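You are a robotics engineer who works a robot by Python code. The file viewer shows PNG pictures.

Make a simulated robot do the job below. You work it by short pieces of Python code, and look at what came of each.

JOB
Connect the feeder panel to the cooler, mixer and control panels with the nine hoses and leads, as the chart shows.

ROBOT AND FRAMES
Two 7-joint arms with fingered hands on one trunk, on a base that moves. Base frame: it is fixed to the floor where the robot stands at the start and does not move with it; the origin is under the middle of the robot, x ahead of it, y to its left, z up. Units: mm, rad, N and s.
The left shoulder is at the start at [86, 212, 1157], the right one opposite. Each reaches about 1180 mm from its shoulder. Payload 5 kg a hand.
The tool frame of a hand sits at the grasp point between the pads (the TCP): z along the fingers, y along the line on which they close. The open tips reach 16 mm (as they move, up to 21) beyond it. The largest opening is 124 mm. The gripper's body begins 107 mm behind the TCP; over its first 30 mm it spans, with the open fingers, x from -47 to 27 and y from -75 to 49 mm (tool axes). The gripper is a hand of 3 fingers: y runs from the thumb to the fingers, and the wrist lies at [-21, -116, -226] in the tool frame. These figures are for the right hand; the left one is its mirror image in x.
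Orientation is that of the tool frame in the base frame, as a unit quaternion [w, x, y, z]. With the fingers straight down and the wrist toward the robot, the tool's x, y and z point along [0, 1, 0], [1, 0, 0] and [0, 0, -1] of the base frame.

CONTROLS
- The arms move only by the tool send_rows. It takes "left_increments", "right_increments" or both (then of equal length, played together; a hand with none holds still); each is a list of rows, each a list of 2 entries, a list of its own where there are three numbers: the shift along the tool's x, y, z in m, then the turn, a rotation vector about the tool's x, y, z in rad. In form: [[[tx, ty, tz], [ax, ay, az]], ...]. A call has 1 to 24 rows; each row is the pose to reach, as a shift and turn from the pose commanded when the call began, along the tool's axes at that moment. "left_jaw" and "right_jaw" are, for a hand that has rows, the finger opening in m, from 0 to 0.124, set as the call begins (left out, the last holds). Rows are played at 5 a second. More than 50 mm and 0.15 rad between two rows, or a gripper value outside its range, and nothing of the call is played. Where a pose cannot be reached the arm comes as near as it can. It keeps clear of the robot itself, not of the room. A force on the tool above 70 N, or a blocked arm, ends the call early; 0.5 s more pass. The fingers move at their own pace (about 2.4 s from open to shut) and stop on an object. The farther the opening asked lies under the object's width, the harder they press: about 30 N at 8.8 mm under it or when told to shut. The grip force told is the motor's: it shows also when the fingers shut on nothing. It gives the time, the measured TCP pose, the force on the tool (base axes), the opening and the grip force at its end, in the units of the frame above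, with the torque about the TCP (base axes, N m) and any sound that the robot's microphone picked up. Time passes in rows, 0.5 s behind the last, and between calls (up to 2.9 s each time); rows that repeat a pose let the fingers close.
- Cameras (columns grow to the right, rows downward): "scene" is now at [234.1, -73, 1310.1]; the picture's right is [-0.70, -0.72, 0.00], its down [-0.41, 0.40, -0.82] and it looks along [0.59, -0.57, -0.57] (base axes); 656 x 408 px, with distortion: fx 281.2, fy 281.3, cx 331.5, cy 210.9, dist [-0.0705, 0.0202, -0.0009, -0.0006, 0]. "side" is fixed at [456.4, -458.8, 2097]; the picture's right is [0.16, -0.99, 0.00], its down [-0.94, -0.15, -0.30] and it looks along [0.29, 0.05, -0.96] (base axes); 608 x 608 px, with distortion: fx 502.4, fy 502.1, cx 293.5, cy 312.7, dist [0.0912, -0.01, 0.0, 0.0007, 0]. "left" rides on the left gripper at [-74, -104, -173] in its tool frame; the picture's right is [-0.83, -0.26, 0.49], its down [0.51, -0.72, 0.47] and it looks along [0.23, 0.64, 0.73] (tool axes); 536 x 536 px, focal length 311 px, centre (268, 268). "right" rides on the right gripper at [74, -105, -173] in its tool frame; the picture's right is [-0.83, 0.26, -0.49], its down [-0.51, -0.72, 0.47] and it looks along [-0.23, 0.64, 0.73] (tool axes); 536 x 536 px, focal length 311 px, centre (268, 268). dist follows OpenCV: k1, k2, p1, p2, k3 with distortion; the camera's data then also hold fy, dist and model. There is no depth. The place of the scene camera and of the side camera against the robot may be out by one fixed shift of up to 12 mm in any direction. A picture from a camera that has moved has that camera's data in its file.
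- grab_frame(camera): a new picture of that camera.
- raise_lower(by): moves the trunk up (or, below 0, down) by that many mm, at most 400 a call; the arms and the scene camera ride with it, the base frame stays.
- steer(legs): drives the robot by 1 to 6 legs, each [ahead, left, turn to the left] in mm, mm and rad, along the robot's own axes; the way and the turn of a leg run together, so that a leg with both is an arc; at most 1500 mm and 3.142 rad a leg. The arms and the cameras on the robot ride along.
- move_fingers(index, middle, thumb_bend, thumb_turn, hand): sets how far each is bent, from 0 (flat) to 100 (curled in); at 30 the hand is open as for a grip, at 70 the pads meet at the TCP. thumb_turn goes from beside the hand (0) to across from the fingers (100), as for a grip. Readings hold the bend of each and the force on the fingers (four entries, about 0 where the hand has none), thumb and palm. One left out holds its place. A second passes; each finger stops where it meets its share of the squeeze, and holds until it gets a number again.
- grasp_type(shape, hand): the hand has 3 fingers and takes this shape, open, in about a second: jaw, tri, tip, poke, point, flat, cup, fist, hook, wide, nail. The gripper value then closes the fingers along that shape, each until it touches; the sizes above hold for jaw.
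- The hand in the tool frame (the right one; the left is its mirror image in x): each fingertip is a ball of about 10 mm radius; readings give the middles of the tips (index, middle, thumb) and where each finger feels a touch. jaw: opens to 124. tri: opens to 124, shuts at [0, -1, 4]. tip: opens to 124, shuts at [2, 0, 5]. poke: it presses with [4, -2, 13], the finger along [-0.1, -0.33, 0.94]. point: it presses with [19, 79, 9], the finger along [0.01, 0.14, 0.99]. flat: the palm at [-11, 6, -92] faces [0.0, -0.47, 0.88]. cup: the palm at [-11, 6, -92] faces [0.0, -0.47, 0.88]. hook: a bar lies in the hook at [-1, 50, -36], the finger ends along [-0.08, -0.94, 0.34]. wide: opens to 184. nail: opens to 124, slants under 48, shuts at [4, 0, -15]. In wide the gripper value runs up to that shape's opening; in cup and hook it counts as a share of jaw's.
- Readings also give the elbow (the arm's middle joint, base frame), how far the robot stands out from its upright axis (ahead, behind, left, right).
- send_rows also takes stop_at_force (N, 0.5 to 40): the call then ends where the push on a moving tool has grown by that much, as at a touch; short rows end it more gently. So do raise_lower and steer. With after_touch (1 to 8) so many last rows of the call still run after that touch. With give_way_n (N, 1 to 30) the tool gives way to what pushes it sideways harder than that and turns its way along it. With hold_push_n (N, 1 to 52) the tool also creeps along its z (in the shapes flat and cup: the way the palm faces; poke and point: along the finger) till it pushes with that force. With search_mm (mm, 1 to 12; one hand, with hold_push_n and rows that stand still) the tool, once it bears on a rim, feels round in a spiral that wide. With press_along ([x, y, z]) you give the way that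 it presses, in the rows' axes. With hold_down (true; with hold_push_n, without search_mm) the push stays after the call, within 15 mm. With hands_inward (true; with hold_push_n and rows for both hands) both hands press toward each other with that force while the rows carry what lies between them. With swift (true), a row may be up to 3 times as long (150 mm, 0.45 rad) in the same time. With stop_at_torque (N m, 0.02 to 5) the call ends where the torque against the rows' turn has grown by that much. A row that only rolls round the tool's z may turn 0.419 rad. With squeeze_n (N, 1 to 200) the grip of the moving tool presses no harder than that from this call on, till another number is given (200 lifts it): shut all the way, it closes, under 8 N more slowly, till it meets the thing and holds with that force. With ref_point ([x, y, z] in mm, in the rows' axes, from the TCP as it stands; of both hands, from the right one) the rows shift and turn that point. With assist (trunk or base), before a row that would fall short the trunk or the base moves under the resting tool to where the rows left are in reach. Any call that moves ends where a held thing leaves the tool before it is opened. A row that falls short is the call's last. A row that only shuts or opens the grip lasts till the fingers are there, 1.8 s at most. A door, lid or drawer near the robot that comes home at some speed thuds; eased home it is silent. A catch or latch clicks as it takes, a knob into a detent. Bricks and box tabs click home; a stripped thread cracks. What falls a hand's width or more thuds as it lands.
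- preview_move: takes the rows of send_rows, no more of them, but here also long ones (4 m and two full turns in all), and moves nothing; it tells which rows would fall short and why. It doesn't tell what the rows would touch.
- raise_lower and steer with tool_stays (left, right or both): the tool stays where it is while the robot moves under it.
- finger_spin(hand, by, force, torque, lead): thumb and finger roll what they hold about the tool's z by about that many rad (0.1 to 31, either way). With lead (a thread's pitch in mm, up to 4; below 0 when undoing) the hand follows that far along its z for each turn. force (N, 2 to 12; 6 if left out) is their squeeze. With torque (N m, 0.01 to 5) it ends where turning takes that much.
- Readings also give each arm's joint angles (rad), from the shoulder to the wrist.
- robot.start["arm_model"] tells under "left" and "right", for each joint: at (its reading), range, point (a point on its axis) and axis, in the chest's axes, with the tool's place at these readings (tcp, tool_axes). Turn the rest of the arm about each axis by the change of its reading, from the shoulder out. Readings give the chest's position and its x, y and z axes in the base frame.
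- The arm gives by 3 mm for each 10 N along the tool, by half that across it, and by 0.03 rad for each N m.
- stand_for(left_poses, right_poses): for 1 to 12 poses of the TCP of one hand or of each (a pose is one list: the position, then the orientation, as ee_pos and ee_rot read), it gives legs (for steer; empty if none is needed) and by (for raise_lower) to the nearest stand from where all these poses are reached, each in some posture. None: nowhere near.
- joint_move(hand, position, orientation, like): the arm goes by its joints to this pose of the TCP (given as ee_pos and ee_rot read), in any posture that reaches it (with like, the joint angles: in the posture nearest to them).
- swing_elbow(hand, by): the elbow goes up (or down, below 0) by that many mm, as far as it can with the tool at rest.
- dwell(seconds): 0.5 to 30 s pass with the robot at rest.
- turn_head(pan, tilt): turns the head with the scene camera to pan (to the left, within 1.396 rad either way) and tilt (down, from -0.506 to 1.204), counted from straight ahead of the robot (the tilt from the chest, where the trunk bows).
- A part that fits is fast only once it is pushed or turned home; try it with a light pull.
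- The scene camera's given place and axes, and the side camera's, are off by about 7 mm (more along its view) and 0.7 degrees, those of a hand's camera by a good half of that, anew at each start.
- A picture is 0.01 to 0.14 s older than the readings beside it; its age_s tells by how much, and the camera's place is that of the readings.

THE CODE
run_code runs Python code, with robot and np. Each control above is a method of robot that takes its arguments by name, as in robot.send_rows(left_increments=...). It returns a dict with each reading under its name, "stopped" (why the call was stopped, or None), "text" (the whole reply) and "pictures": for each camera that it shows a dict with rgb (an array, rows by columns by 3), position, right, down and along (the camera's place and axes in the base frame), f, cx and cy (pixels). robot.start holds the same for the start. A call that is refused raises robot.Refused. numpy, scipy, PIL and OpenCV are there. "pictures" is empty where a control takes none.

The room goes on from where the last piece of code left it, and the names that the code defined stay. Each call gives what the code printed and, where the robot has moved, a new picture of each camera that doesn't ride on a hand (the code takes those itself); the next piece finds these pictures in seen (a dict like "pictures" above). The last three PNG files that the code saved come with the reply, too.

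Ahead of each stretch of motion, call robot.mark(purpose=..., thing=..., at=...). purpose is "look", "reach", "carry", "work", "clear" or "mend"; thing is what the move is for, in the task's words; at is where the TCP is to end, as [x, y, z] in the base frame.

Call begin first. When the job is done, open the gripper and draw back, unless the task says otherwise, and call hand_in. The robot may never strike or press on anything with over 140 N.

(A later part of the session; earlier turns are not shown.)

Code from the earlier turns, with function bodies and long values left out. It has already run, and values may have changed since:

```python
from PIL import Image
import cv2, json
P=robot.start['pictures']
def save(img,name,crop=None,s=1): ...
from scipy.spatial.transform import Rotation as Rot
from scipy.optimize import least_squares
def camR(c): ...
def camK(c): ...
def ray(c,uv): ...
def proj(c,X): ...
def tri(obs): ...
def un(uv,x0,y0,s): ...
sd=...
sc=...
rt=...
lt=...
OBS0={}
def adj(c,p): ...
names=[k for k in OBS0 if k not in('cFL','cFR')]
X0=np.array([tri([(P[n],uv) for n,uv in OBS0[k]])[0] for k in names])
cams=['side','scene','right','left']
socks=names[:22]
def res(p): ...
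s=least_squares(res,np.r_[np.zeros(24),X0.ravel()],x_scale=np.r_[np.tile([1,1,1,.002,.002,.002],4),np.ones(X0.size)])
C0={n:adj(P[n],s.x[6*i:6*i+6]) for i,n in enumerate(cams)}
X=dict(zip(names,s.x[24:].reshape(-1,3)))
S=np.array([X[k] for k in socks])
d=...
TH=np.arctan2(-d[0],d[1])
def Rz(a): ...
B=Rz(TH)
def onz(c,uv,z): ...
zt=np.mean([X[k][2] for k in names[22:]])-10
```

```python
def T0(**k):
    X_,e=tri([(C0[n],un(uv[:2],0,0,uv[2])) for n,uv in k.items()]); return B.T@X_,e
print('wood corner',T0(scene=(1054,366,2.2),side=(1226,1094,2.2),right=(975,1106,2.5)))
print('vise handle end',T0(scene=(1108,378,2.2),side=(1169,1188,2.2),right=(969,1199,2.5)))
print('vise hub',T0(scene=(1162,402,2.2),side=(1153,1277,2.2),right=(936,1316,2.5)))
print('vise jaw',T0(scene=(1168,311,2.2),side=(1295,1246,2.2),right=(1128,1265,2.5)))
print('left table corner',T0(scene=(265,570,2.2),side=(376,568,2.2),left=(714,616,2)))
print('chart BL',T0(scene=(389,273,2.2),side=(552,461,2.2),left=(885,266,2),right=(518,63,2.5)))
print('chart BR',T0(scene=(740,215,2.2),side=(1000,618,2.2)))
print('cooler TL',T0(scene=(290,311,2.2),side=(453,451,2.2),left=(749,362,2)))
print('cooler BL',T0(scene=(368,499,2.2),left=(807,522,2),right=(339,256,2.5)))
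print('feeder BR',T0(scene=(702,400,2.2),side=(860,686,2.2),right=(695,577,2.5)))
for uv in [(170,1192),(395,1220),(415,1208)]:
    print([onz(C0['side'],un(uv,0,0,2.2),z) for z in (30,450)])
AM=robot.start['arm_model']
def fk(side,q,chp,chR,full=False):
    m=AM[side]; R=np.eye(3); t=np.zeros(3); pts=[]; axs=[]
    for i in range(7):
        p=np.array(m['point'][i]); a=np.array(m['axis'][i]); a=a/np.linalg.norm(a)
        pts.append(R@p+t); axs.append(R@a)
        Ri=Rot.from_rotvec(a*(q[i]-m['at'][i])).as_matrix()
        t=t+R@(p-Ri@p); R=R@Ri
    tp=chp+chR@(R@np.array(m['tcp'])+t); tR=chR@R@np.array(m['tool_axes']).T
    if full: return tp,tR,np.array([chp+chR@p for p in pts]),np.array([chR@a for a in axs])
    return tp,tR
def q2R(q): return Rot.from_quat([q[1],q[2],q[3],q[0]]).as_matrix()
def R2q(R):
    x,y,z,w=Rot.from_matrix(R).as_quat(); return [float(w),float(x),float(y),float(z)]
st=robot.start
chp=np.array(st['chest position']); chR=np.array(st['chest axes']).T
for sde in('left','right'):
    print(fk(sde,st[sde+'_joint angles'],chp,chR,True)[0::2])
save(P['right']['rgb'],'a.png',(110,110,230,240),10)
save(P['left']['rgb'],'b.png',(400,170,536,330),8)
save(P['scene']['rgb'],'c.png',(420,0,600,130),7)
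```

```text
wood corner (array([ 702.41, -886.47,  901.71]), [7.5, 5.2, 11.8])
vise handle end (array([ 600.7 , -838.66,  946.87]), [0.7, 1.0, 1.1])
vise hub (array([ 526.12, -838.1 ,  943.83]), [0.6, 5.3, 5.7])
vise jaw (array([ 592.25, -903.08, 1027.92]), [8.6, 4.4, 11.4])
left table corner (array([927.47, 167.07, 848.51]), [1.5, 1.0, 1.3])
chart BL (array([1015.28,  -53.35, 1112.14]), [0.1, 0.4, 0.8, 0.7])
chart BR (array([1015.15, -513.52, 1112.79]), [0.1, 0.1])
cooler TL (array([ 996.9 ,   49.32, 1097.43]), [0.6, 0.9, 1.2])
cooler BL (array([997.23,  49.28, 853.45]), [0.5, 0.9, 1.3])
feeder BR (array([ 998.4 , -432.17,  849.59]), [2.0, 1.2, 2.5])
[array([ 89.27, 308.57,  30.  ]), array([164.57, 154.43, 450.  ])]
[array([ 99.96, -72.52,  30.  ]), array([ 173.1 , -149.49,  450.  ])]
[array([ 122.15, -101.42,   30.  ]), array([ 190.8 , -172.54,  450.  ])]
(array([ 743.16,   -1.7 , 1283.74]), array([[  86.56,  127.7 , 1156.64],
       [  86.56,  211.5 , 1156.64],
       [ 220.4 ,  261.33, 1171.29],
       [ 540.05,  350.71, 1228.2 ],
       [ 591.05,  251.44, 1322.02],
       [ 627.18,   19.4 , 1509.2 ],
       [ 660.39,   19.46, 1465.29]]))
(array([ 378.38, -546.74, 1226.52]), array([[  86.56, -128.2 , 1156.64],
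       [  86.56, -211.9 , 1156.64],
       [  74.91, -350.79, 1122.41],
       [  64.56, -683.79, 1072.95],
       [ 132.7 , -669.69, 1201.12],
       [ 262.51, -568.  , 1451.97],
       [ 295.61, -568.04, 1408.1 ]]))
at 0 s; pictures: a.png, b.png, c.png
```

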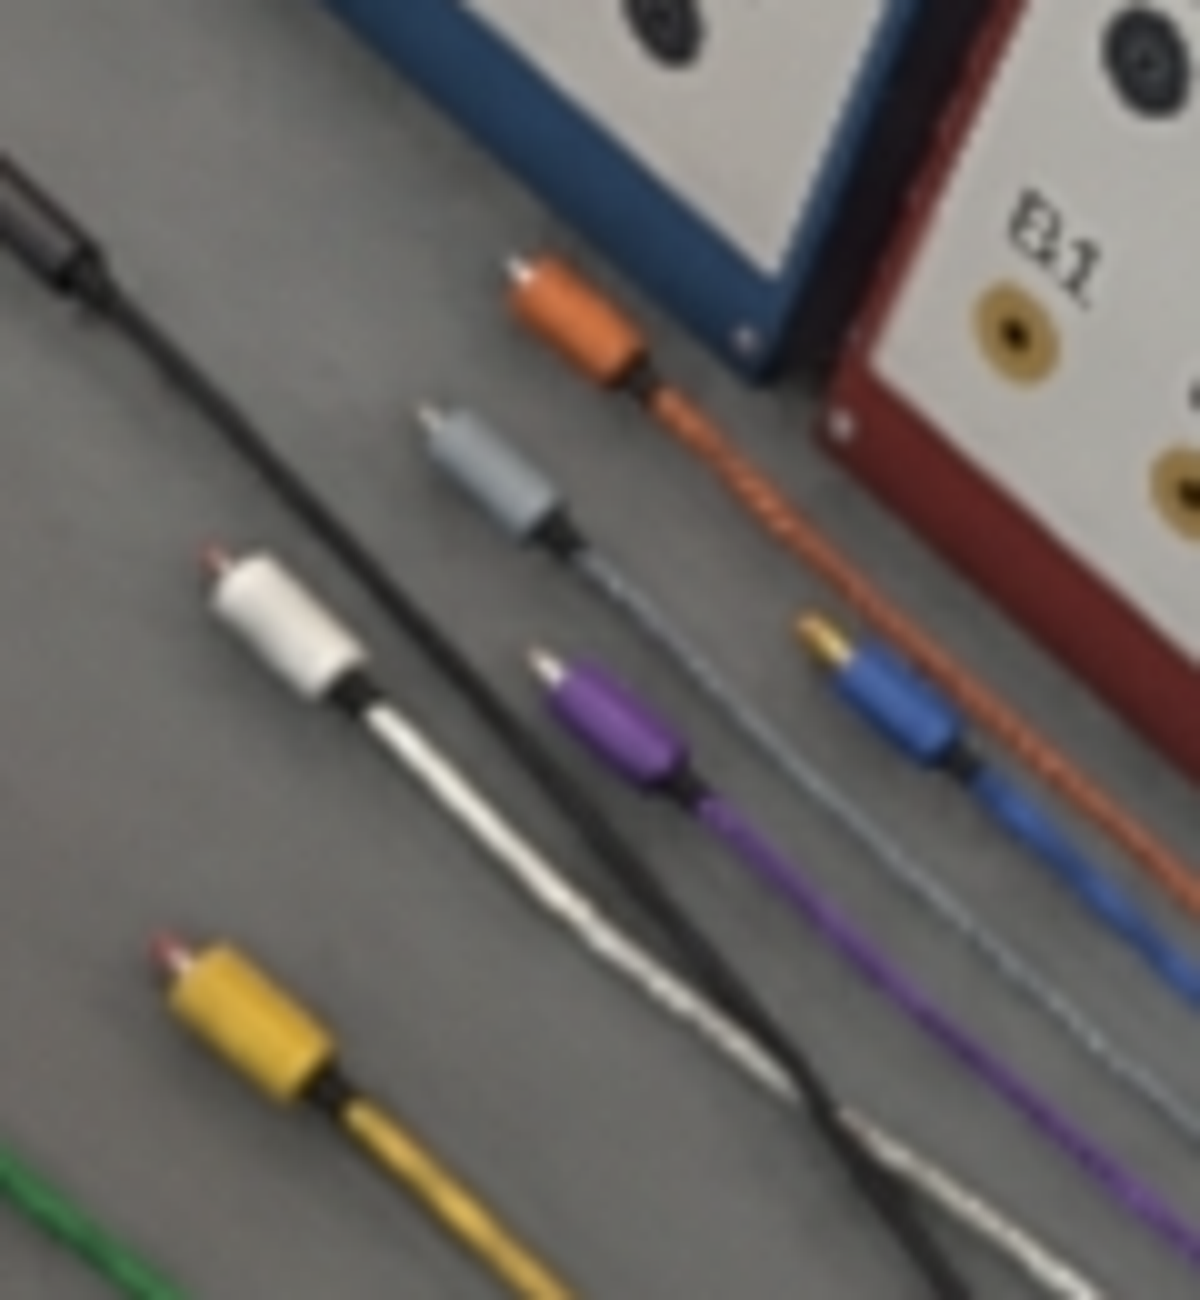

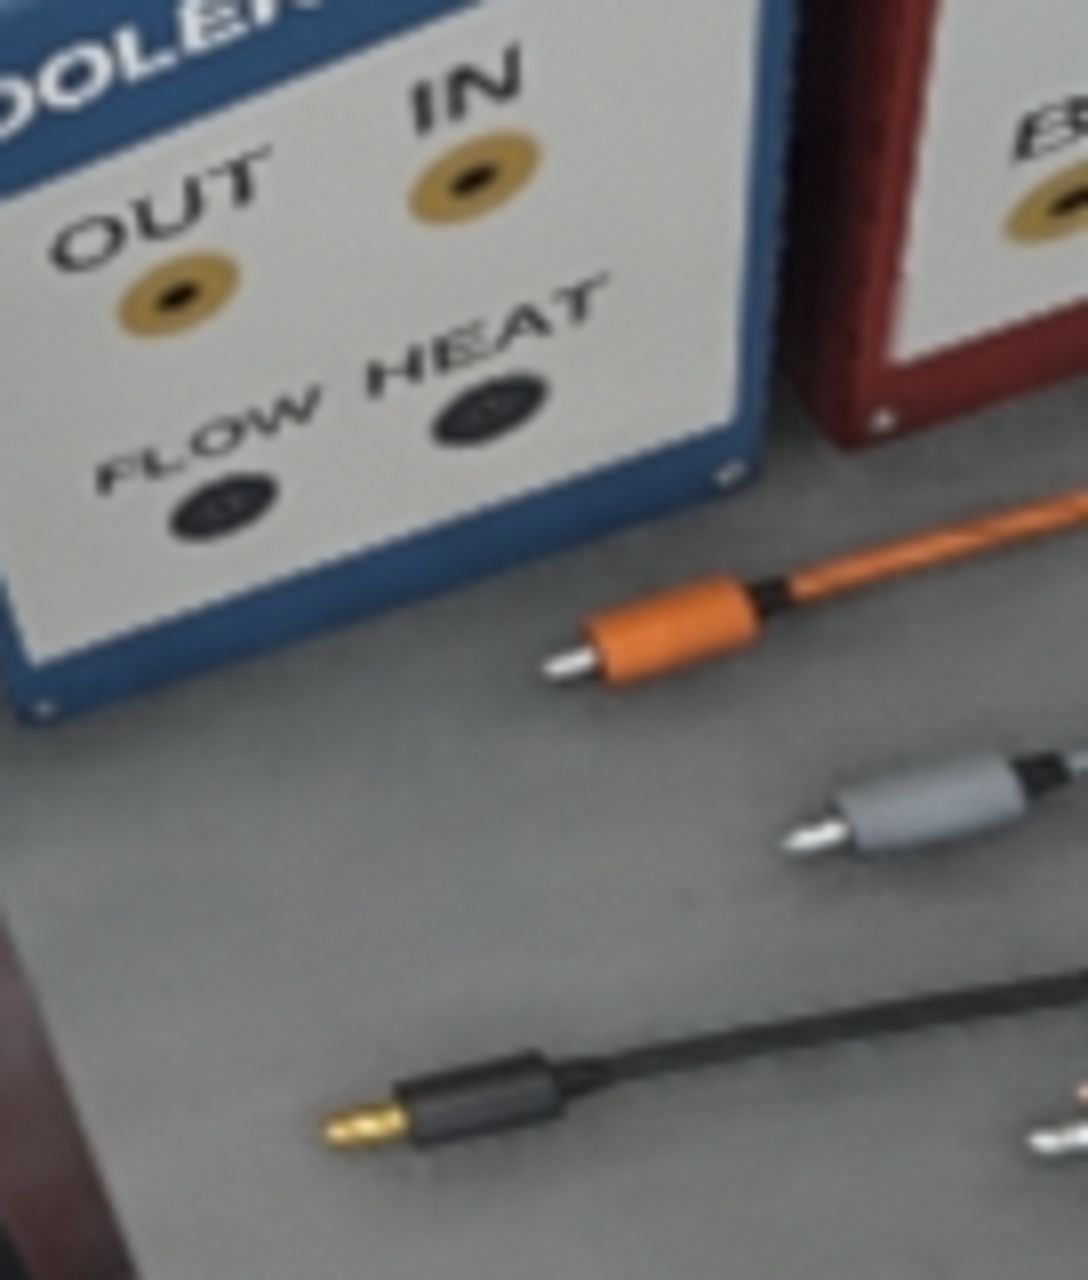

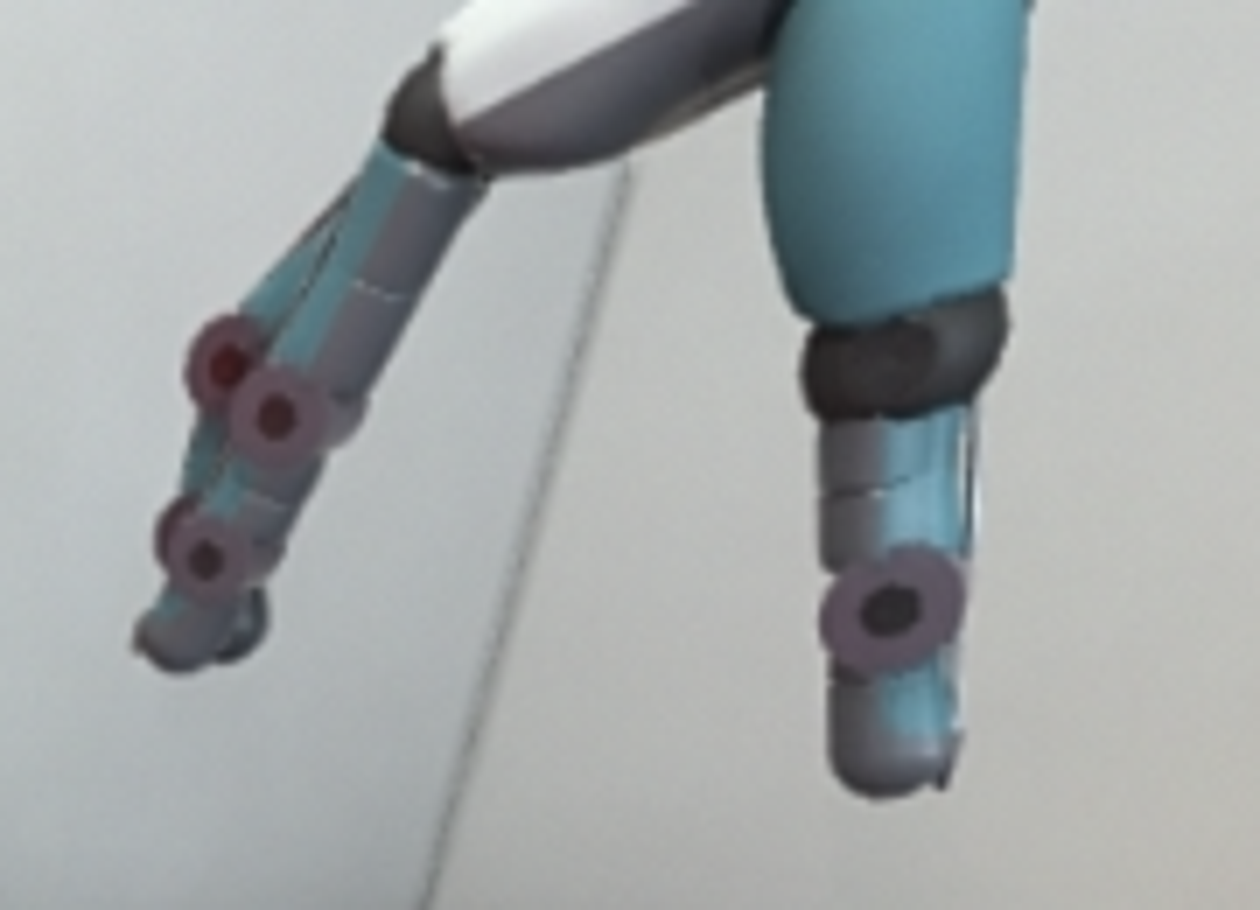

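```python
def gR(side,d,t,roll=0.):
    # tool orientation (bench frame) for plug tip direction d, slant t, roll about the plug axis
    d=np.array(d,float); d/=np.linalg.norm(d)
    dn=np.array([0,0,-1.]); dn=dn-d*(dn@d); dn/=np.linalg.norm(dn)
    dn=Rot.from_rotvec(d*roll).apply(dn)
    z=np.cos(t)*dn+np.sin(t)*d
    x=-np.cos(t)*d+np.sin(t)*dn
    if side=='left': x=-x
    return np.array([x,np.cross(z,x),z]).T
T35=np.radians(35)
U=np.array([1.,0,0]);V=np.array([0,1.,0]);Z=np.array([0,0,1.])
def pose7(p,R): return [float(a) for a in B@np.array(p)]+R2q(B@R)
Lp=[pose7([903,-108,862],gR('left',V,T35)),pose7([650,-166,862],gR('left',V,T35)),pose7([678,-31,862],gR('left',V,T35)),pose7([975,-395,925],gR('left',U,T35)),pose7([975,-395,1005],gR('left',U,T35)),pose7([975,-5,1005],gR('left',U,T35)),pose7([700,230,900],gR('left',V,T35))]
Rp=[pose7([896,-657,862],gR('right',-V,T35)),pose7([646,-713,862],gR('right',-V,T35)),pose7([800,-250,862],gR('right',-V,T35)),pose7([975,-745,1005],gR('right',U,T35)),pose7([975,-171,925],gR('right',U,T35)),pose7([975,-632,925],gR('right',U,T35))]
r=robot.stand_for(left_poses=Lp,right_poses=Rp); print(r['text'])
def ik(side,p,R,chp,chR,q0,elb=None):
    lo,hi=np.array(AM[side]['range']).T
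    def f(q):
        tp,tR,pts,_=fk(side,q,chp,chR,True)
        r=np.r_[(tp-p),Rot.from_matrix(tR@R.T).as_rotvec()*300,(q-q0)*0.5]
        if elb is not None: r=np.r_[r,(pts[3]-elb)*0.02]
        return r
    s=least_squares(f,np.clip(q0,lo+.01,hi-.01),bounds=(lo,hi)); tp,tR,pts,_=fk(side,s.x,chp,chR,True)
    return s.x,np.linalg.norm(s.fun[:6]),pts
for (bu,bv,ch,cR) in [(130,-300,chp,chR),(180,-300,np.array([20,0,1380.]),Rot.from_rotvec([0,.1,0]).as_matrix())]:
  print('stand',bu,bv)
  for sde,PP in(('left',Lp),('right',Rp)):
    sg=1 if sde=='left' else -1
    for p7 in PP:
        p=B.T@p7[:3]; R=B.T@q2R(p7[3:])
        q,e,pts=ik(sde,p,R,ch+[bu,bv,0],cR,np.array([1,.8,-sg*.5,1.8,sg*1.,-1,0]) if 0 else np.array(st[sde+'_joint angles']),elb=np.array([bu+200,bv+sg*600,1050]))
        print(sde,p,q,round(e,1),pts[3],pts[5])
```

```text
legs: [[150.0, -225.0, 0.0]]
by: 100.0
stand 130 -300
left [ 903. -108.  862.] [ 1.77  0.66 -1.32  1.9   0.44 -1.85  0.8 ] 0.1 [ 592.32  176.24 1019.25] [ 787.08 -219.75 1058.95]
left [ 650. -166.  862.] [ 2.25  0.55 -1.96  2.45  0.89 -2.01  1.66] 0.4 [ 641.22  132.26 1189.5 ] [ 534.33 -277.48 1059.1 ]
left [678. -31. 862.] [ 1.76  1.   -1.46  2.49  0.5  -2.01  1.07] 0.2 [ 487.33  294.   1054.03] [ 562.15 -142.68 1058.97]
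left [ 975. -395.  925.] [ 1.89  0.48 -1.31  1.66  1.16 -0.9  -0.59] 0.2 [ 645.7   101.72 1057.58] [ 862.93 -279.06 1121.88]
left [ 975. -395. 1005.] [ 1.99  0.47 -1.27  1.66  1.24 -0.98 -0.59] 0.2 [ 654.7    98.69 1100.55] [ 862.93 -279.05 1201.86]
left [ 975.   -5. 1005.] [ 1.76  1.01 -0.95  1.65  1.71 -1.08 -1.26] 0.1 [ 483.96  301.05 1073.57] [ 862.94  110.77 1201.94]
left [700. 230. 900.] [ 2.97  1.62 -2.54  2.34  0.59 -1.39  0.65] 0.0 [ 236.67  390.33 1134.86] [ 584.18  118.09 1096.94]
right [ 896. -657.  862.] [-1.15  2.16  1.54  1.96  0.58 -1.55  0.83] 0.1 [ 507.75 -890.53 1111.82] [ 780.19 -545.22 1058.97]
right [ 646. -713.  862.] [ 0.93  1.31 -0.57  2.51  0.42 -1.74  0.73] 12.2 [ 295.27 -968.6  1032.58] [ 544.56 -603.3  1058.35]
right [ 800. -250.  862.] [-1.15  2.57  1.55  2.15  0.68 -1.77  1.25] 127.0 [ 632.53 -742.33 1093.17] [ 663.61 -300.64 1079.05]
right [ 975. -745. 1005.] [-1.15  1.97  1.88  1.45  2.05 -1.06 -1.62] 0.0 [ 432.39 -939.82 1135.07] [ 863.11 -860.74 1201.97]
right [ 975. -171.  925.] [-1.08  2.57  1.57  1.76  1.18 -0.63 -0.45] 55.6 [ 636.07 -742.32 1123.84] [ 836.59 -347.6  1108.47]
right [ 975. -632.  925.] [-1.15  2.03  1.7   1.61  1.95 -0.81 -1.47] 0.0 [ 457.39 -925.62 1125.11] [ 863.1  -747.75 1121.98]
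stand 180 -300
left [ 903. -108.  862.] [ 0.8   0.53 -1.07  1.69 -0.01 -1.63  0.7 ] 0.1 [ 509.57  125.61 1060.99] [ 787.07 -219.79 1058.95]
left [ 650. -166.  862.] [ 1.12  0.6  -1.83  2.19  0.23 -2.01  1.4 ] 0.8 [ 567.06  154.66 1153.03] [ 534.43 -277.1  1059.01]
left [678. -31. 862.] [ 0.53  0.87 -1.11  2.23 -0.1  -1.77  0.88] 0.0 [ 372.18  256.76 1081.51] [ 562.17 -142.89 1058.96]
left [ 975. -395.  925.] [ 0.95  0.37 -1.05  1.52  0.89 -0.84 -0.86] 0.2 [ 574.16   55.27 1088.09] [ 862.89 -279.1  1121.9 ]
left [ 975. -395. 1005.] [ 1.    0.37 -1.    1.6   0.91 -0.97 -0.82] 0.2 [ 590.52   58.36 1111.  ] [ 862.9  -279.09 1201.88]
left [ 975.   -5. 1005.] [ 0.71  0.77 -0.46  1.59  1.39 -1.11 -1.47] 0.1 [ 448.37  233.68 1105.44] [ 862.96  110.74 1201.97]
left [700. 230. 900.] [-0.16  1.   -0.09  2.14  0.09 -1.27  0.44] 0.1 [ 187.08  313.2  1117.45] [ 584.31  118.   1096.95]
right [ 896. -657.  862.] [ 0.64  0.74 -0.84  1.75  0.03 -1.43  0.56] 0.0 [ 429.85 -815.98 1072.23] [ 780.2  -545.18 1058.97]
right [ 646. -713.  862.] [ 0.1   1.11 -0.67  2.27 -0.07 -1.48  0.82] 0.1 [ 247.35 -930.64 1145.83] [ 530.33 -601.04 1058.95]
right [ 800. -250.  862.] [ 0.82  0.17 -1.28  1.66 -0.12 -1.94  0.86] 0.2 [ 542.67 -556.87 1025.94] [ 684.15 -138.37 1058.98]
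right [ 975. -745. 1005.] [ 0.66  0.8  -0.23  1.39  1.49 -1.28 -1.76] 0.0 [ 430.42 -847.6  1107.79] [ 863.1  -860.73 1201.98]
right [ 975. -171.  925.] [ 0.96  0.31 -1.07  1.48  0.85 -0.85 -0.83] 0.2 [ 582.41 -627.82 1086.  ] [ 863.02 -286.89 1121.92]
right [ 975. -632.  925.] [ 0.64  0.78 -0.48  1.47  1.46 -1.03 -1.65] 0.0 [ 429.78 -834.95 1092.3 ] [ 863.1  -747.74 1121.98]
at 0 s; pictures: scene, side
```

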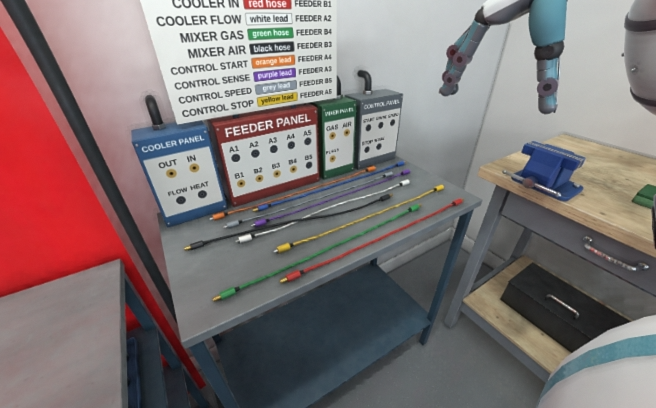

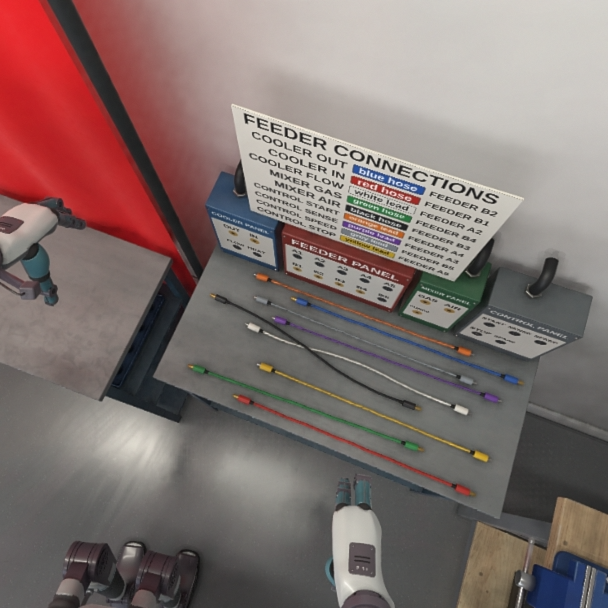

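```python
LOG=[]
def keep(r):
    global S_
    S_=r; LOG.append({k:v for k,v in r.items() if k!='pictures'}); return r
robot.mark(purpose='reach',thing='grey lead',at=[float(a) for a in B@np.array([903,-108,862])])
r=keep(robot.raise_lower(by=190)); print(r['text'])
```

```text
t: 2.9
left_ee_pos: [745.1, -1.7, 1470.4]
left_ee_rot: [0.001, 0.707, 0.707, -0.003]
left_wrist_force: [0.2, -0.5, 0.6]
left_wrist_torque: [0.0, 0.0, 0.01]
left_finger_gap: 123.9
left_grasp_force: 0.1
left_shape: jaw
left_bend: [30.0, 30.0, 30.0, 97.0]
left_finger forces: [0.0, 0.1, 0.1, 0.0, 0.1, 0.0]
left_fingertips: [[-9.0, 70.7, 3.8], [16.0, 70.9, 5.3], [0.0, -71.6, 1.9]]
left_joint angles: [1.812, 0.265, -0.813, 1.513, 0.873, -1.997, 0.855]
left_elbow: [491.5, 312.8, 1393.0]
right_ee_pos: [380.7, -546.2, 1415.9]
right_ee_rot: [0.0, 0.706, 0.708, -0.001]
right_wrist_force: [-0.3, -0.5, 1.1]
right_wrist_torque: [-0.02, 0.0, 0.02]
right_finger_gap: 123.6
right_grasp_force: 0.2
right_shape: jaw
right_bend: [30.0, 30.0, 30.0, 97.0]
right_finger forces: [0.1, 0.0, 0.1, 0.0, 0.0, 0.0]
right_fingertips: [[9.3, 70.0, 3.7], [-16.2, 72.6, 5.2], [0.5, -72.5, 1.7]]
right_joint angles: [0.33, 1.314, 0.899, 2.119, 1.559, -1.984, 0.372]
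right_elbow: [58.6, -681.3, 1265.7]
trunk travel left (down, up): [-540.0, 23.0]
robot x, y, heading: [-1.5, 2.9, -0.001]
stands out: [841.0, 260.0, 405.0, 763.0]
chest position: [6.8, -0.2, 1360.8]
chest axes: [[0.9762, 0.0001, -0.2168], [-0.0001, 1.0, 0.0], [0.2168, 0.0, 0.9762]]
head pan, tilt: [-0.773, 0.613]
at 3 s; pictures: scene, side
```

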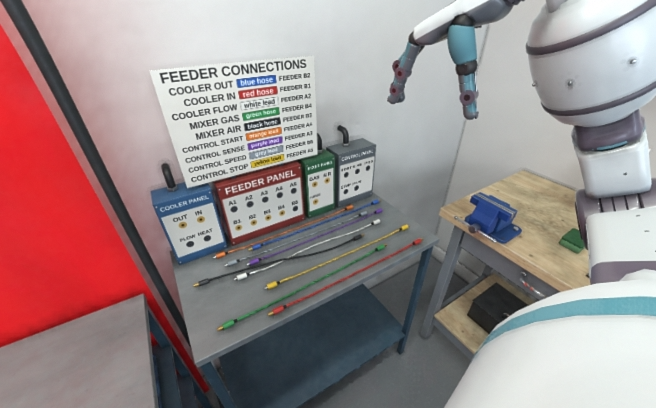

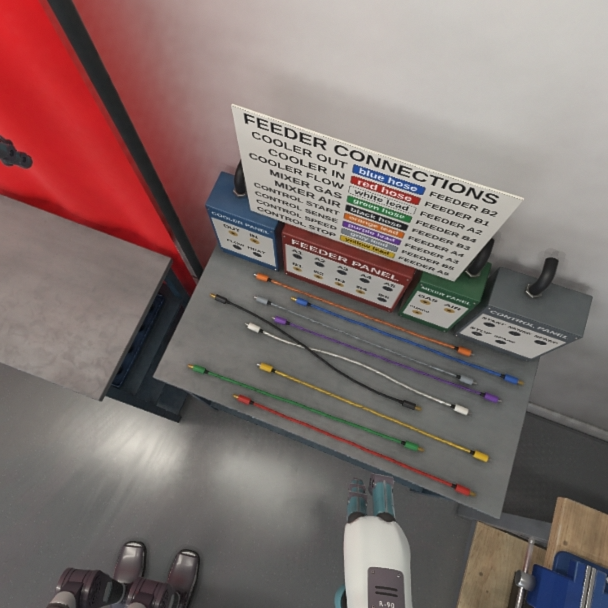

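```python
chp=np.array(S_['chest position']); chR=np.array(S_['chest axes']).T
RL=gR('left',V,T35); RR=gR('right',-V,T35)
qL,e,pts=ik('left',np.array([650,190,1040.]),RL,chp,chR,np.array([.8,.6,-1,1.7,0,-1.6,.7]),elb=np.array([250,480,1120])); print(qL,e,pts[3])
qR,e,pts=ik('right',np.array([640,-320,1040.]),RR,chp,chR,np.array([.8,.6,-1,1.7,0,-1.6,.7]),elb=np.array([230,-520,1140])); print(qR,e,pts[3])
robot.mark(purpose='reach',thing='grey lead',at=[650,190,1040])
r=keep(robot.joint_move(hand='left',position=[650,190,1040],orientation=R2q(RL),like=[float(a) for a in qL])); print(r['stopped'],r['left_joint angles'],r['left_ee_pos'],r['left_elbow'])
robot.mark(purpose='reach',thing='grey lead',at=[640,-320,1040])
r=keep(robot.joint_move(hand='right',position=[640,-320,1040],orientation=R2q(RR),like=[float(a) for a in qR])); print(r['text'])
```

```text
[ 1.06  0.59 -0.97  2.05  0.15 -2.    0.59] 0.04295380993348607 [ 347.8   454.76 1096.42]
[ 0.93  0.83 -0.81  2.12  0.23 -1.84  0.52] 0.007935378167616745 [ 268.33 -548.64 1115.21]
None [1.035, 0.581, -0.949, 2.046, 0.127, -1.997, 0.565] [649.7, 189.7, 1040.1] [343.3, 449.6, 1092.3]
t: 10.1
left_ee_pos: [649.3, 189.3, 1040.2]
left_ee_rot: [-0.212, 0.674, 0.674, 0.213]
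left_wrist_force: [0.5, 0.6, 1.0]
left_wrist_torque: [0.01, -0.01, 0.02]
left_finger_gap: 123.9
left_grasp_force: 0.0
left_shape: jaw
left_bend: [30.0, 30.0, 30.0, 97.0]
left_finger forces: [0.0, 0.0, 0.1, 0.1, 0.1, 0.1]
left_fingertips: [[-9.0, 70.7, 3.8], [15.9, 72.5, 5.4], [0.0, -71.6, 1.9]]
left_joint angles: [1.038, 0.579, -0.948, 2.049, 0.129, -2.002, 0.564]
left_elbow: [344.4, 447.2, 1087.0]
right_ee_pos: [639.5, -318.7, 1039.6]
right_ee_rot: [0.213, 0.675, 0.674, -0.212]
right_wrist_force: [-0.4, 0.3, -0.9]
right_wrist_torque: [-0.03, 0.01, 0.01]
right_finger_gap: 123.7
right_grasp_force: 0.1
right_shape: jaw
right_bend: [30.0, 30.0, 30.0, 97.0]
right_finger forces: [0.0, 0.0, 0.0, 0.0, 0.0, 0.0]
right_fingertips: [[9.3, 70.0, 3.7], [-16.2, 72.6, 5.2], [0.5, -72.5, 1.7]]
right_joint angles: [0.925, 0.826, -0.796, 2.119, 0.225, -1.834, 0.511]
right_elbow: [268.2, -545.5, 1111.8]
trunk travel left (down, up): [-540.0, 23.0]
robot x, y, heading: [-1.6, 2.9, -0.001]
stands out: [746.0, 260.0, 541.0, 639.0]
chest position: [4.7, 0.5, 1360.2]
chest axes: [[0.9766, 0.0, -0.2153], [0.0, 1.0, 0.0001], [0.2153, -0.0001, 0.9766]]
head pan, tilt: [-0.773, 0.611]
at 10 s; pictures: scene, side
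```

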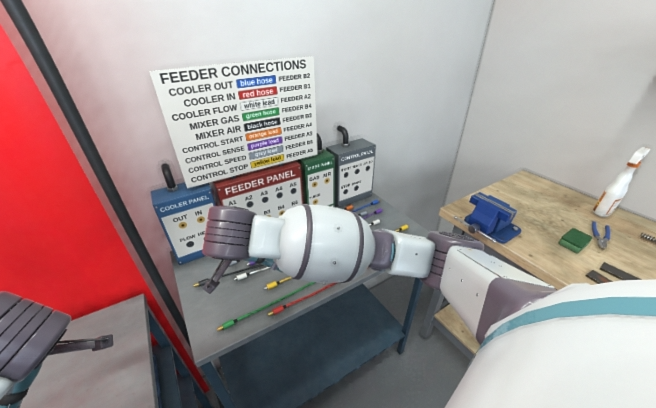

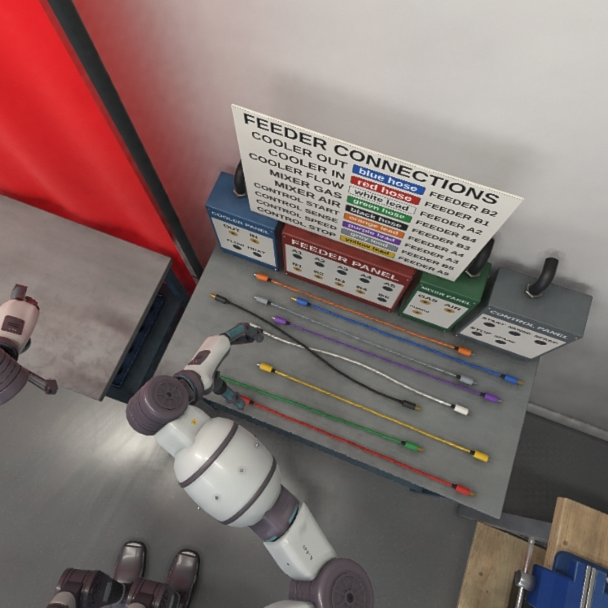

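```python
CP={n:s_ for n,s_ in zip(cams,[None]*4)}
pp=dict(side=np.r_[[-5.36,-7.47,-5.05],np.radians([-0.15,-0.29,0.01])],scene=np.r_[[-11.04,-6.35,-0.12],np.radians([0.35,0.3,0.44])],right=np.r_[[0.66,0.66,1.57],np.radians([-0.15,0.13,-0.52])],left=np.r_[[0.5,1.65,-1.31],np.radians([-0.05,-0.08,0.43])])
sc2=adj(seen['scene'],pp['scene'])
def draw(c,pts,crop,s,name):
    im=np.array(Image.fromarray(c['rgb']).crop(crop).resize(((crop[2]-crop[0])*s,(crop[3]-crop[1])*s),Image.BICUBIC))
    for p in pts:
        uv=proj(c,B@np.array(p,float))[0]; cv2.circle(im,(int((uv[0]-crop[0]+.5)*s),int((uv[1]-crop[1]+.5)*s)),3,(255,0,0),-1)
    Image.fromarray(im).save(name)
draw(sc2,[],(440,130,656,300),6,'a.png')
draw(C0['scene'],[],(460,110,656,240),6,'b.png')
draw(C0['side'],[],(480,480,608,608),6,'c.png')
```

```text
at 10 s; pictures: a.png, b.png, c.png
```

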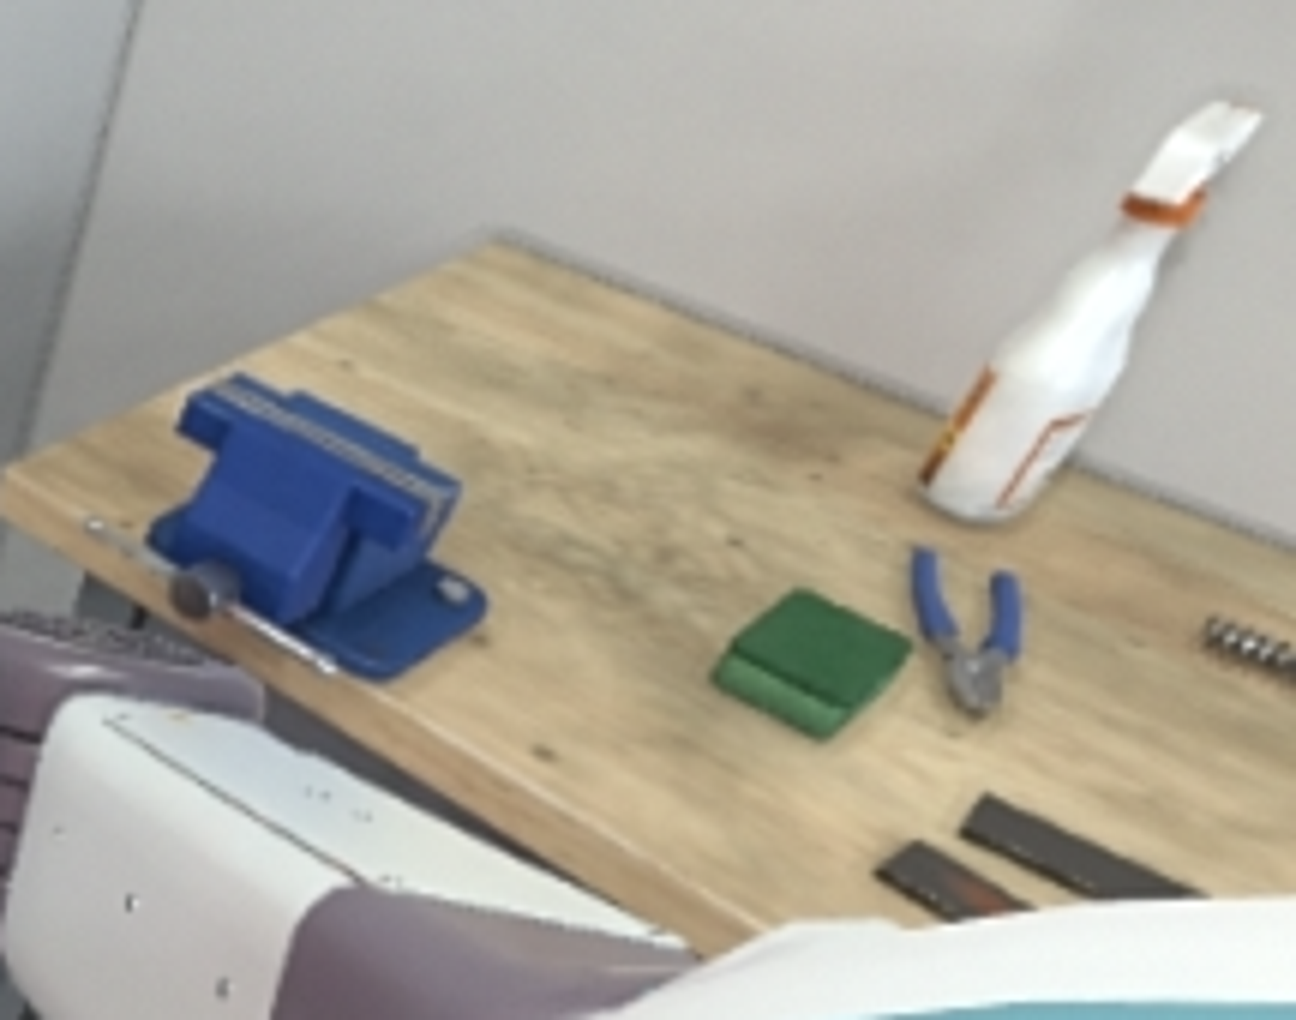

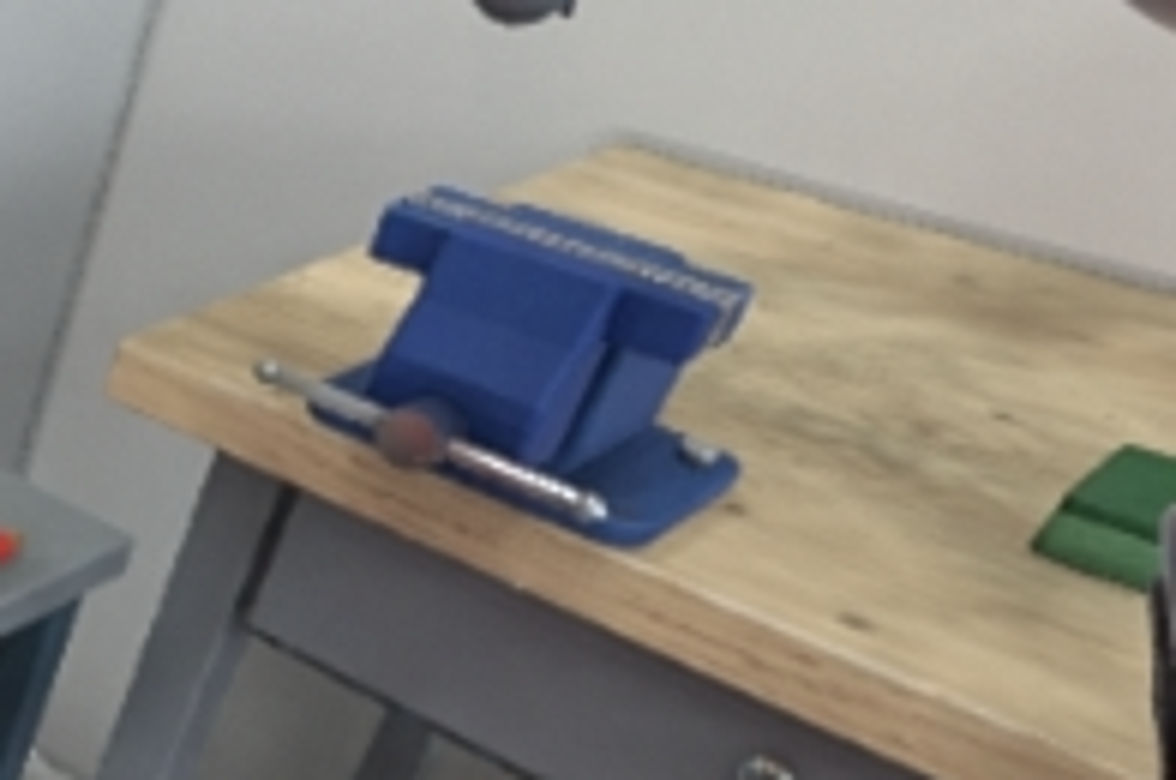

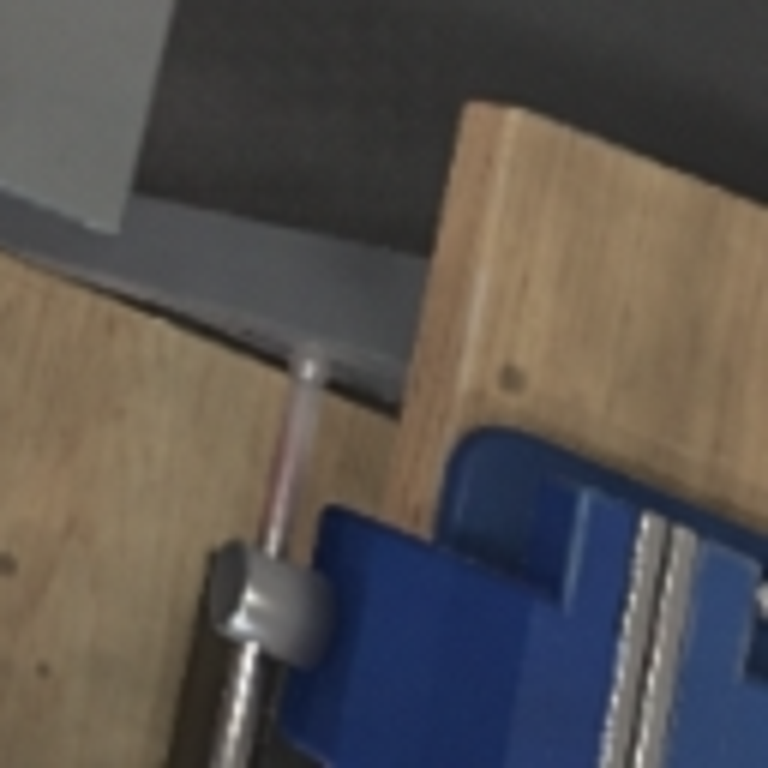

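```python
x,e=tri([(sc2,un((192,394),440,130,6)),(C0['scene'],un((386,208),460,110,6)),(C0['side'],un((585,486),480,480,6))]);print(B.T@x,e)
x,e=tri([(sc2,un((415,510),440,130,6)),(C0['scene'],un((712,320),460,110,6))]);print(B.T@x,e)
x,e=tri([(sc2,un((5,470),440,130,6)),(C0['scene'],un((120,347),460,110,6)),(C0['side'],un((512,108),480,480,6))]);print(B.T@x,e)
print(B.T@onz(sc2,un((975,490),440,130,6),920))
```

```text
[ 593.66 -890.76 1024.37] [2.2, 1.1, 1.2]
[ 455.04 -900.81 1019.25] [2.3, 2.3]
[ 711.8  -909.34  896.5 ] [1.7, 1.1, 0.8]
[  315.85 -1420.46   920.  ]
at 10 s; pictures: none, as the robot has not moved
```

```python
robot.mark(purpose='reach',thing='grey lead',at=[float(a) for a in B@np.array([810,-600,1040])])
r=keep(robot.swing_elbow(hand='right',by=80)); print(r['right_elbow'],r['right_joint angles'])
r=keep(robot.swing_elbow(hand='left',by=60)); print(r['left_elbow'],r['left_joint angles'])
goal=(B@np.array([170,-280,0]))[:2]; th=TH
Vm=np.array([[np.sin(th)/th,-(1-np.cos(th))/th],[(1-np.cos(th))/th,np.sin(th)/th]])
leg=np.linalg.solve(Vm,goal); print(goal,leg)
r=keep(robot.steer(legs=[[float(leg[0]),float(leg[1]),float(th)]])); print(r['stopped'],r['robot x, y, heading'])
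robot.mark(purpose='look',thing='panels and leads',at=r['right_ee_pos'] if isinstance(r['right_ee_pos'],list) else list(map(float,r['right_ee_pos'])))
r=keep(robot.turn_head(pan=-0.1,tilt=0.55)); print(r['text'])
```

```text
[282.1, -577.4, 1185.1] [1.141, 0.93, -1.08, 2.117, 0.36, -1.777, 0.695]
[364.2, 475.8, 1150.2] [1.197, 0.654, -1.147, 2.047, 0.281, -1.969, 0.737]
[ 105.87 -309.99] [ 139.02 -297.31]
None [104.2, -307.3, -0.205]
t: 17.5
left_ee_pos: [783.8, -252.0, 1040.6]
left_ee_rot: [-0.189, 0.74, 0.602, 0.233]
left_wrist_force: [-0.2, 0.0, -0.2]
left_wrist_torque: [0.01, -0.02, -0.01]
left_finger_gap: 123.9
left_grasp_force: 0.0
left_shape: jaw
left_bend: [30.0, 30.0, 30.0, 97.0]
left_finger forces: [0.0, 0.0, 0.0, 0.0, 0.1, 0.0]
left_fingertips: [[-9.0, 70.7, 3.8], [15.9, 72.5, 5.4], [0.0, -71.6, 1.9]]
left_joint angles: [1.196, 0.654, -1.143, 2.047, 0.283, -1.969, 0.737]
left_elbow: [564.1, 87.9, 1147.4]
right_ee_pos: [672.9, -748.0, 1039.5]
right_ee_rot: [0.19, 0.739, 0.602, -0.233]
right_wrist_force: [0.0, -1.0, 0.0]
right_wrist_torque: [0.0, 0.02, 0.04]
right_finger_gap: 123.7
right_grasp_force: 0.1
right_shape: jaw
right_bend: [30.0, 30.0, 30.0, 97.0]
right_finger forces: [0.0, 0.1, 0.1, 0.0, 0.0, 0.1]
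right_fingertips: [[9.3, 70.0, 3.7], [-16.2, 72.6, 5.2], [0.5, -72.5, 1.7]]
right_joint angles: [1.141, 0.93, -1.079, 2.117, 0.36, -1.778, 0.695]
right_elbow: [269.5, -928.4, 1184.4]
trunk travel left (down, up): [-540.0, 24.0]
robot x, y, heading: [104.3, -307.3, -0.205]
stands out: [746.0, 260.0, 566.0, 665.0]
chest position: [113.5, -308.0, 1360.7]
chest axes: [[0.957, -0.1964, -0.2135], [0.201, 0.9796, 0.0], [0.2091, -0.0429, 0.977]]
head pan, tilt: [-0.098, 0.548]
at 18 s; pictures: scene, side
```

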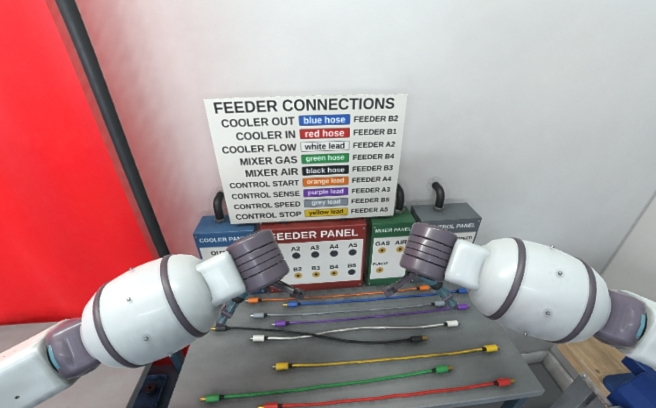

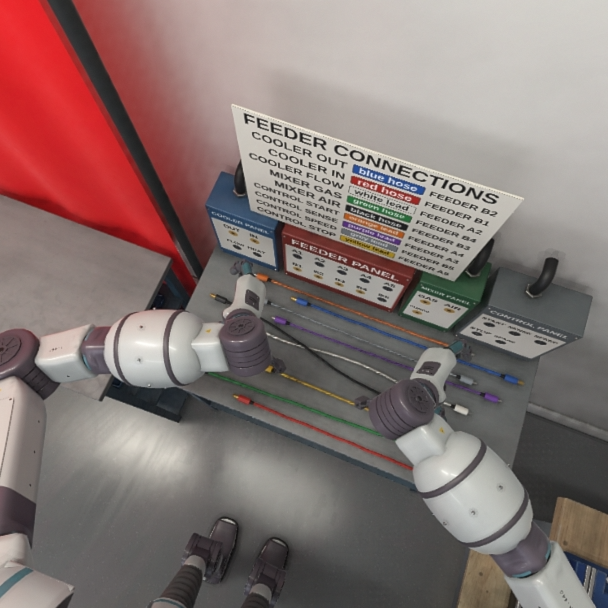

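```python
FR=[]
def snap(*cs):
    out={}
    for n in cs:
        r=robot.grab_frame(camera=n); c=r['pictures'][n]; c=dict(c); c['name']=n
        c['st']={k:v for k,v in r.items() if k not in('pictures','text')}
        FR.append(c); out[n]=c
    return out
r=keep(robot.turn_head(pan=-0.1,tilt=0.78))
f0=snap('left','right','scene','side')
print(f0['left']['st'].keys()); print({k:v for k,v in f0['scene'].items() if k not in('rgb','st')})
robot.mark(purpose='reach',thing='grey lead',at=[float(a) for a in B@np.array([903,-108,862])])
r=keep(robot.grasp_type(shape='tip',hand='left'))
r=keep(robot.grasp_type(shape='tip',hand='right')); print(r['text'])
f1=snap('left','right','scene','side')
save(f1['left']['rgb'],'a.png',None,2.2);save(f1['right']['rgb'],'b.png',None,2.2)
```

```text
dict_keys(['stopped', 'taken'])
{'position': array([ 259.8, -347.4, 1512.5]), 'right': array([-0.3 , -0.96,  0.  ]), 'down': array([-0.67,  0.21, -0.71]), 'along': array([ 0.68, -0.21, -0.7 ]), 'f': 281.2, 'cx': 331.5, 'cy': 210.9, 'fy': 281.3, 'dist': array([-0.07,  0.02, -0.  , -0.  ,  0.  ]), 'model': 'radial', 'age_s': 0.03, 'name': 'scene'}
t: 20.5
left_ee_pos: [783.8, -252.0, 1040.6]
left_ee_rot: [-0.189, 0.74, 0.602, 0.233]
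left_wrist_force: [0.2, -0.5, 0.4]
left_wrist_torque: [0.03, 0.02, -0.01]
left_finger_gap: 116.4
left_grasp_force: 0.1
left_shape: tip
left_bend: [31.0, 93.0, 30.0, 97.0]
left_finger forces: [0.0, 0.0, 0.1, 0.1, 0.0, 0.0]
left_fingertips: [[-0.3, 71.1, 3.2], [13.6, -4.3, -56.5], [0.0, -71.6, 1.9]]
left_joint angles: [1.196, 0.654, -1.143, 2.047, 0.283, -1.969, 0.737]
left_elbow: [564.1, 87.9, 1147.4]
right_ee_pos: [672.8, -748.0, 1039.5]
right_ee_rot: [0.19, 0.739, 0.602, -0.233]
right_wrist_force: [-0.5, 0.2, -0.4]
right_wrist_torque: [0.0, 0.02, -0.01]
right_finger_gap: 116.1
right_grasp_force: 0.1
right_shape: tip
right_bend: [31.0, 92.0, 30.0, 97.0]
right_finger forces: [0.1, 0.0, 0.0, 0.1, 0.0, 0.0]
right_fingertips: [[1.0, 71.5, 3.0], [-12.7, -3.8, -54.4], [0.5, -72.5, 1.7]]
right_joint angles: [1.141, 0.93, -1.079, 2.117, 0.36, -1.778, 0.695]
right_elbow: [269.5, -928.4, 1184.4]
trunk travel left (down, up): [-540.0, 24.0]
robot x, y, heading: [104.3, -307.3, -0.205]
stands out: [733.0, 260.0, 566.0, 665.0]
chest position: [113.5, -308.1, 1360.7]
chest axes: [[0.957, -0.1964, -0.2134], [0.201, 0.9796, 0.0], [0.2091, -0.0429, 0.977]]
head pan, tilt: [-0.098, 0.78]
at 21 s; pictures: scene, side, a.png, b.png
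```

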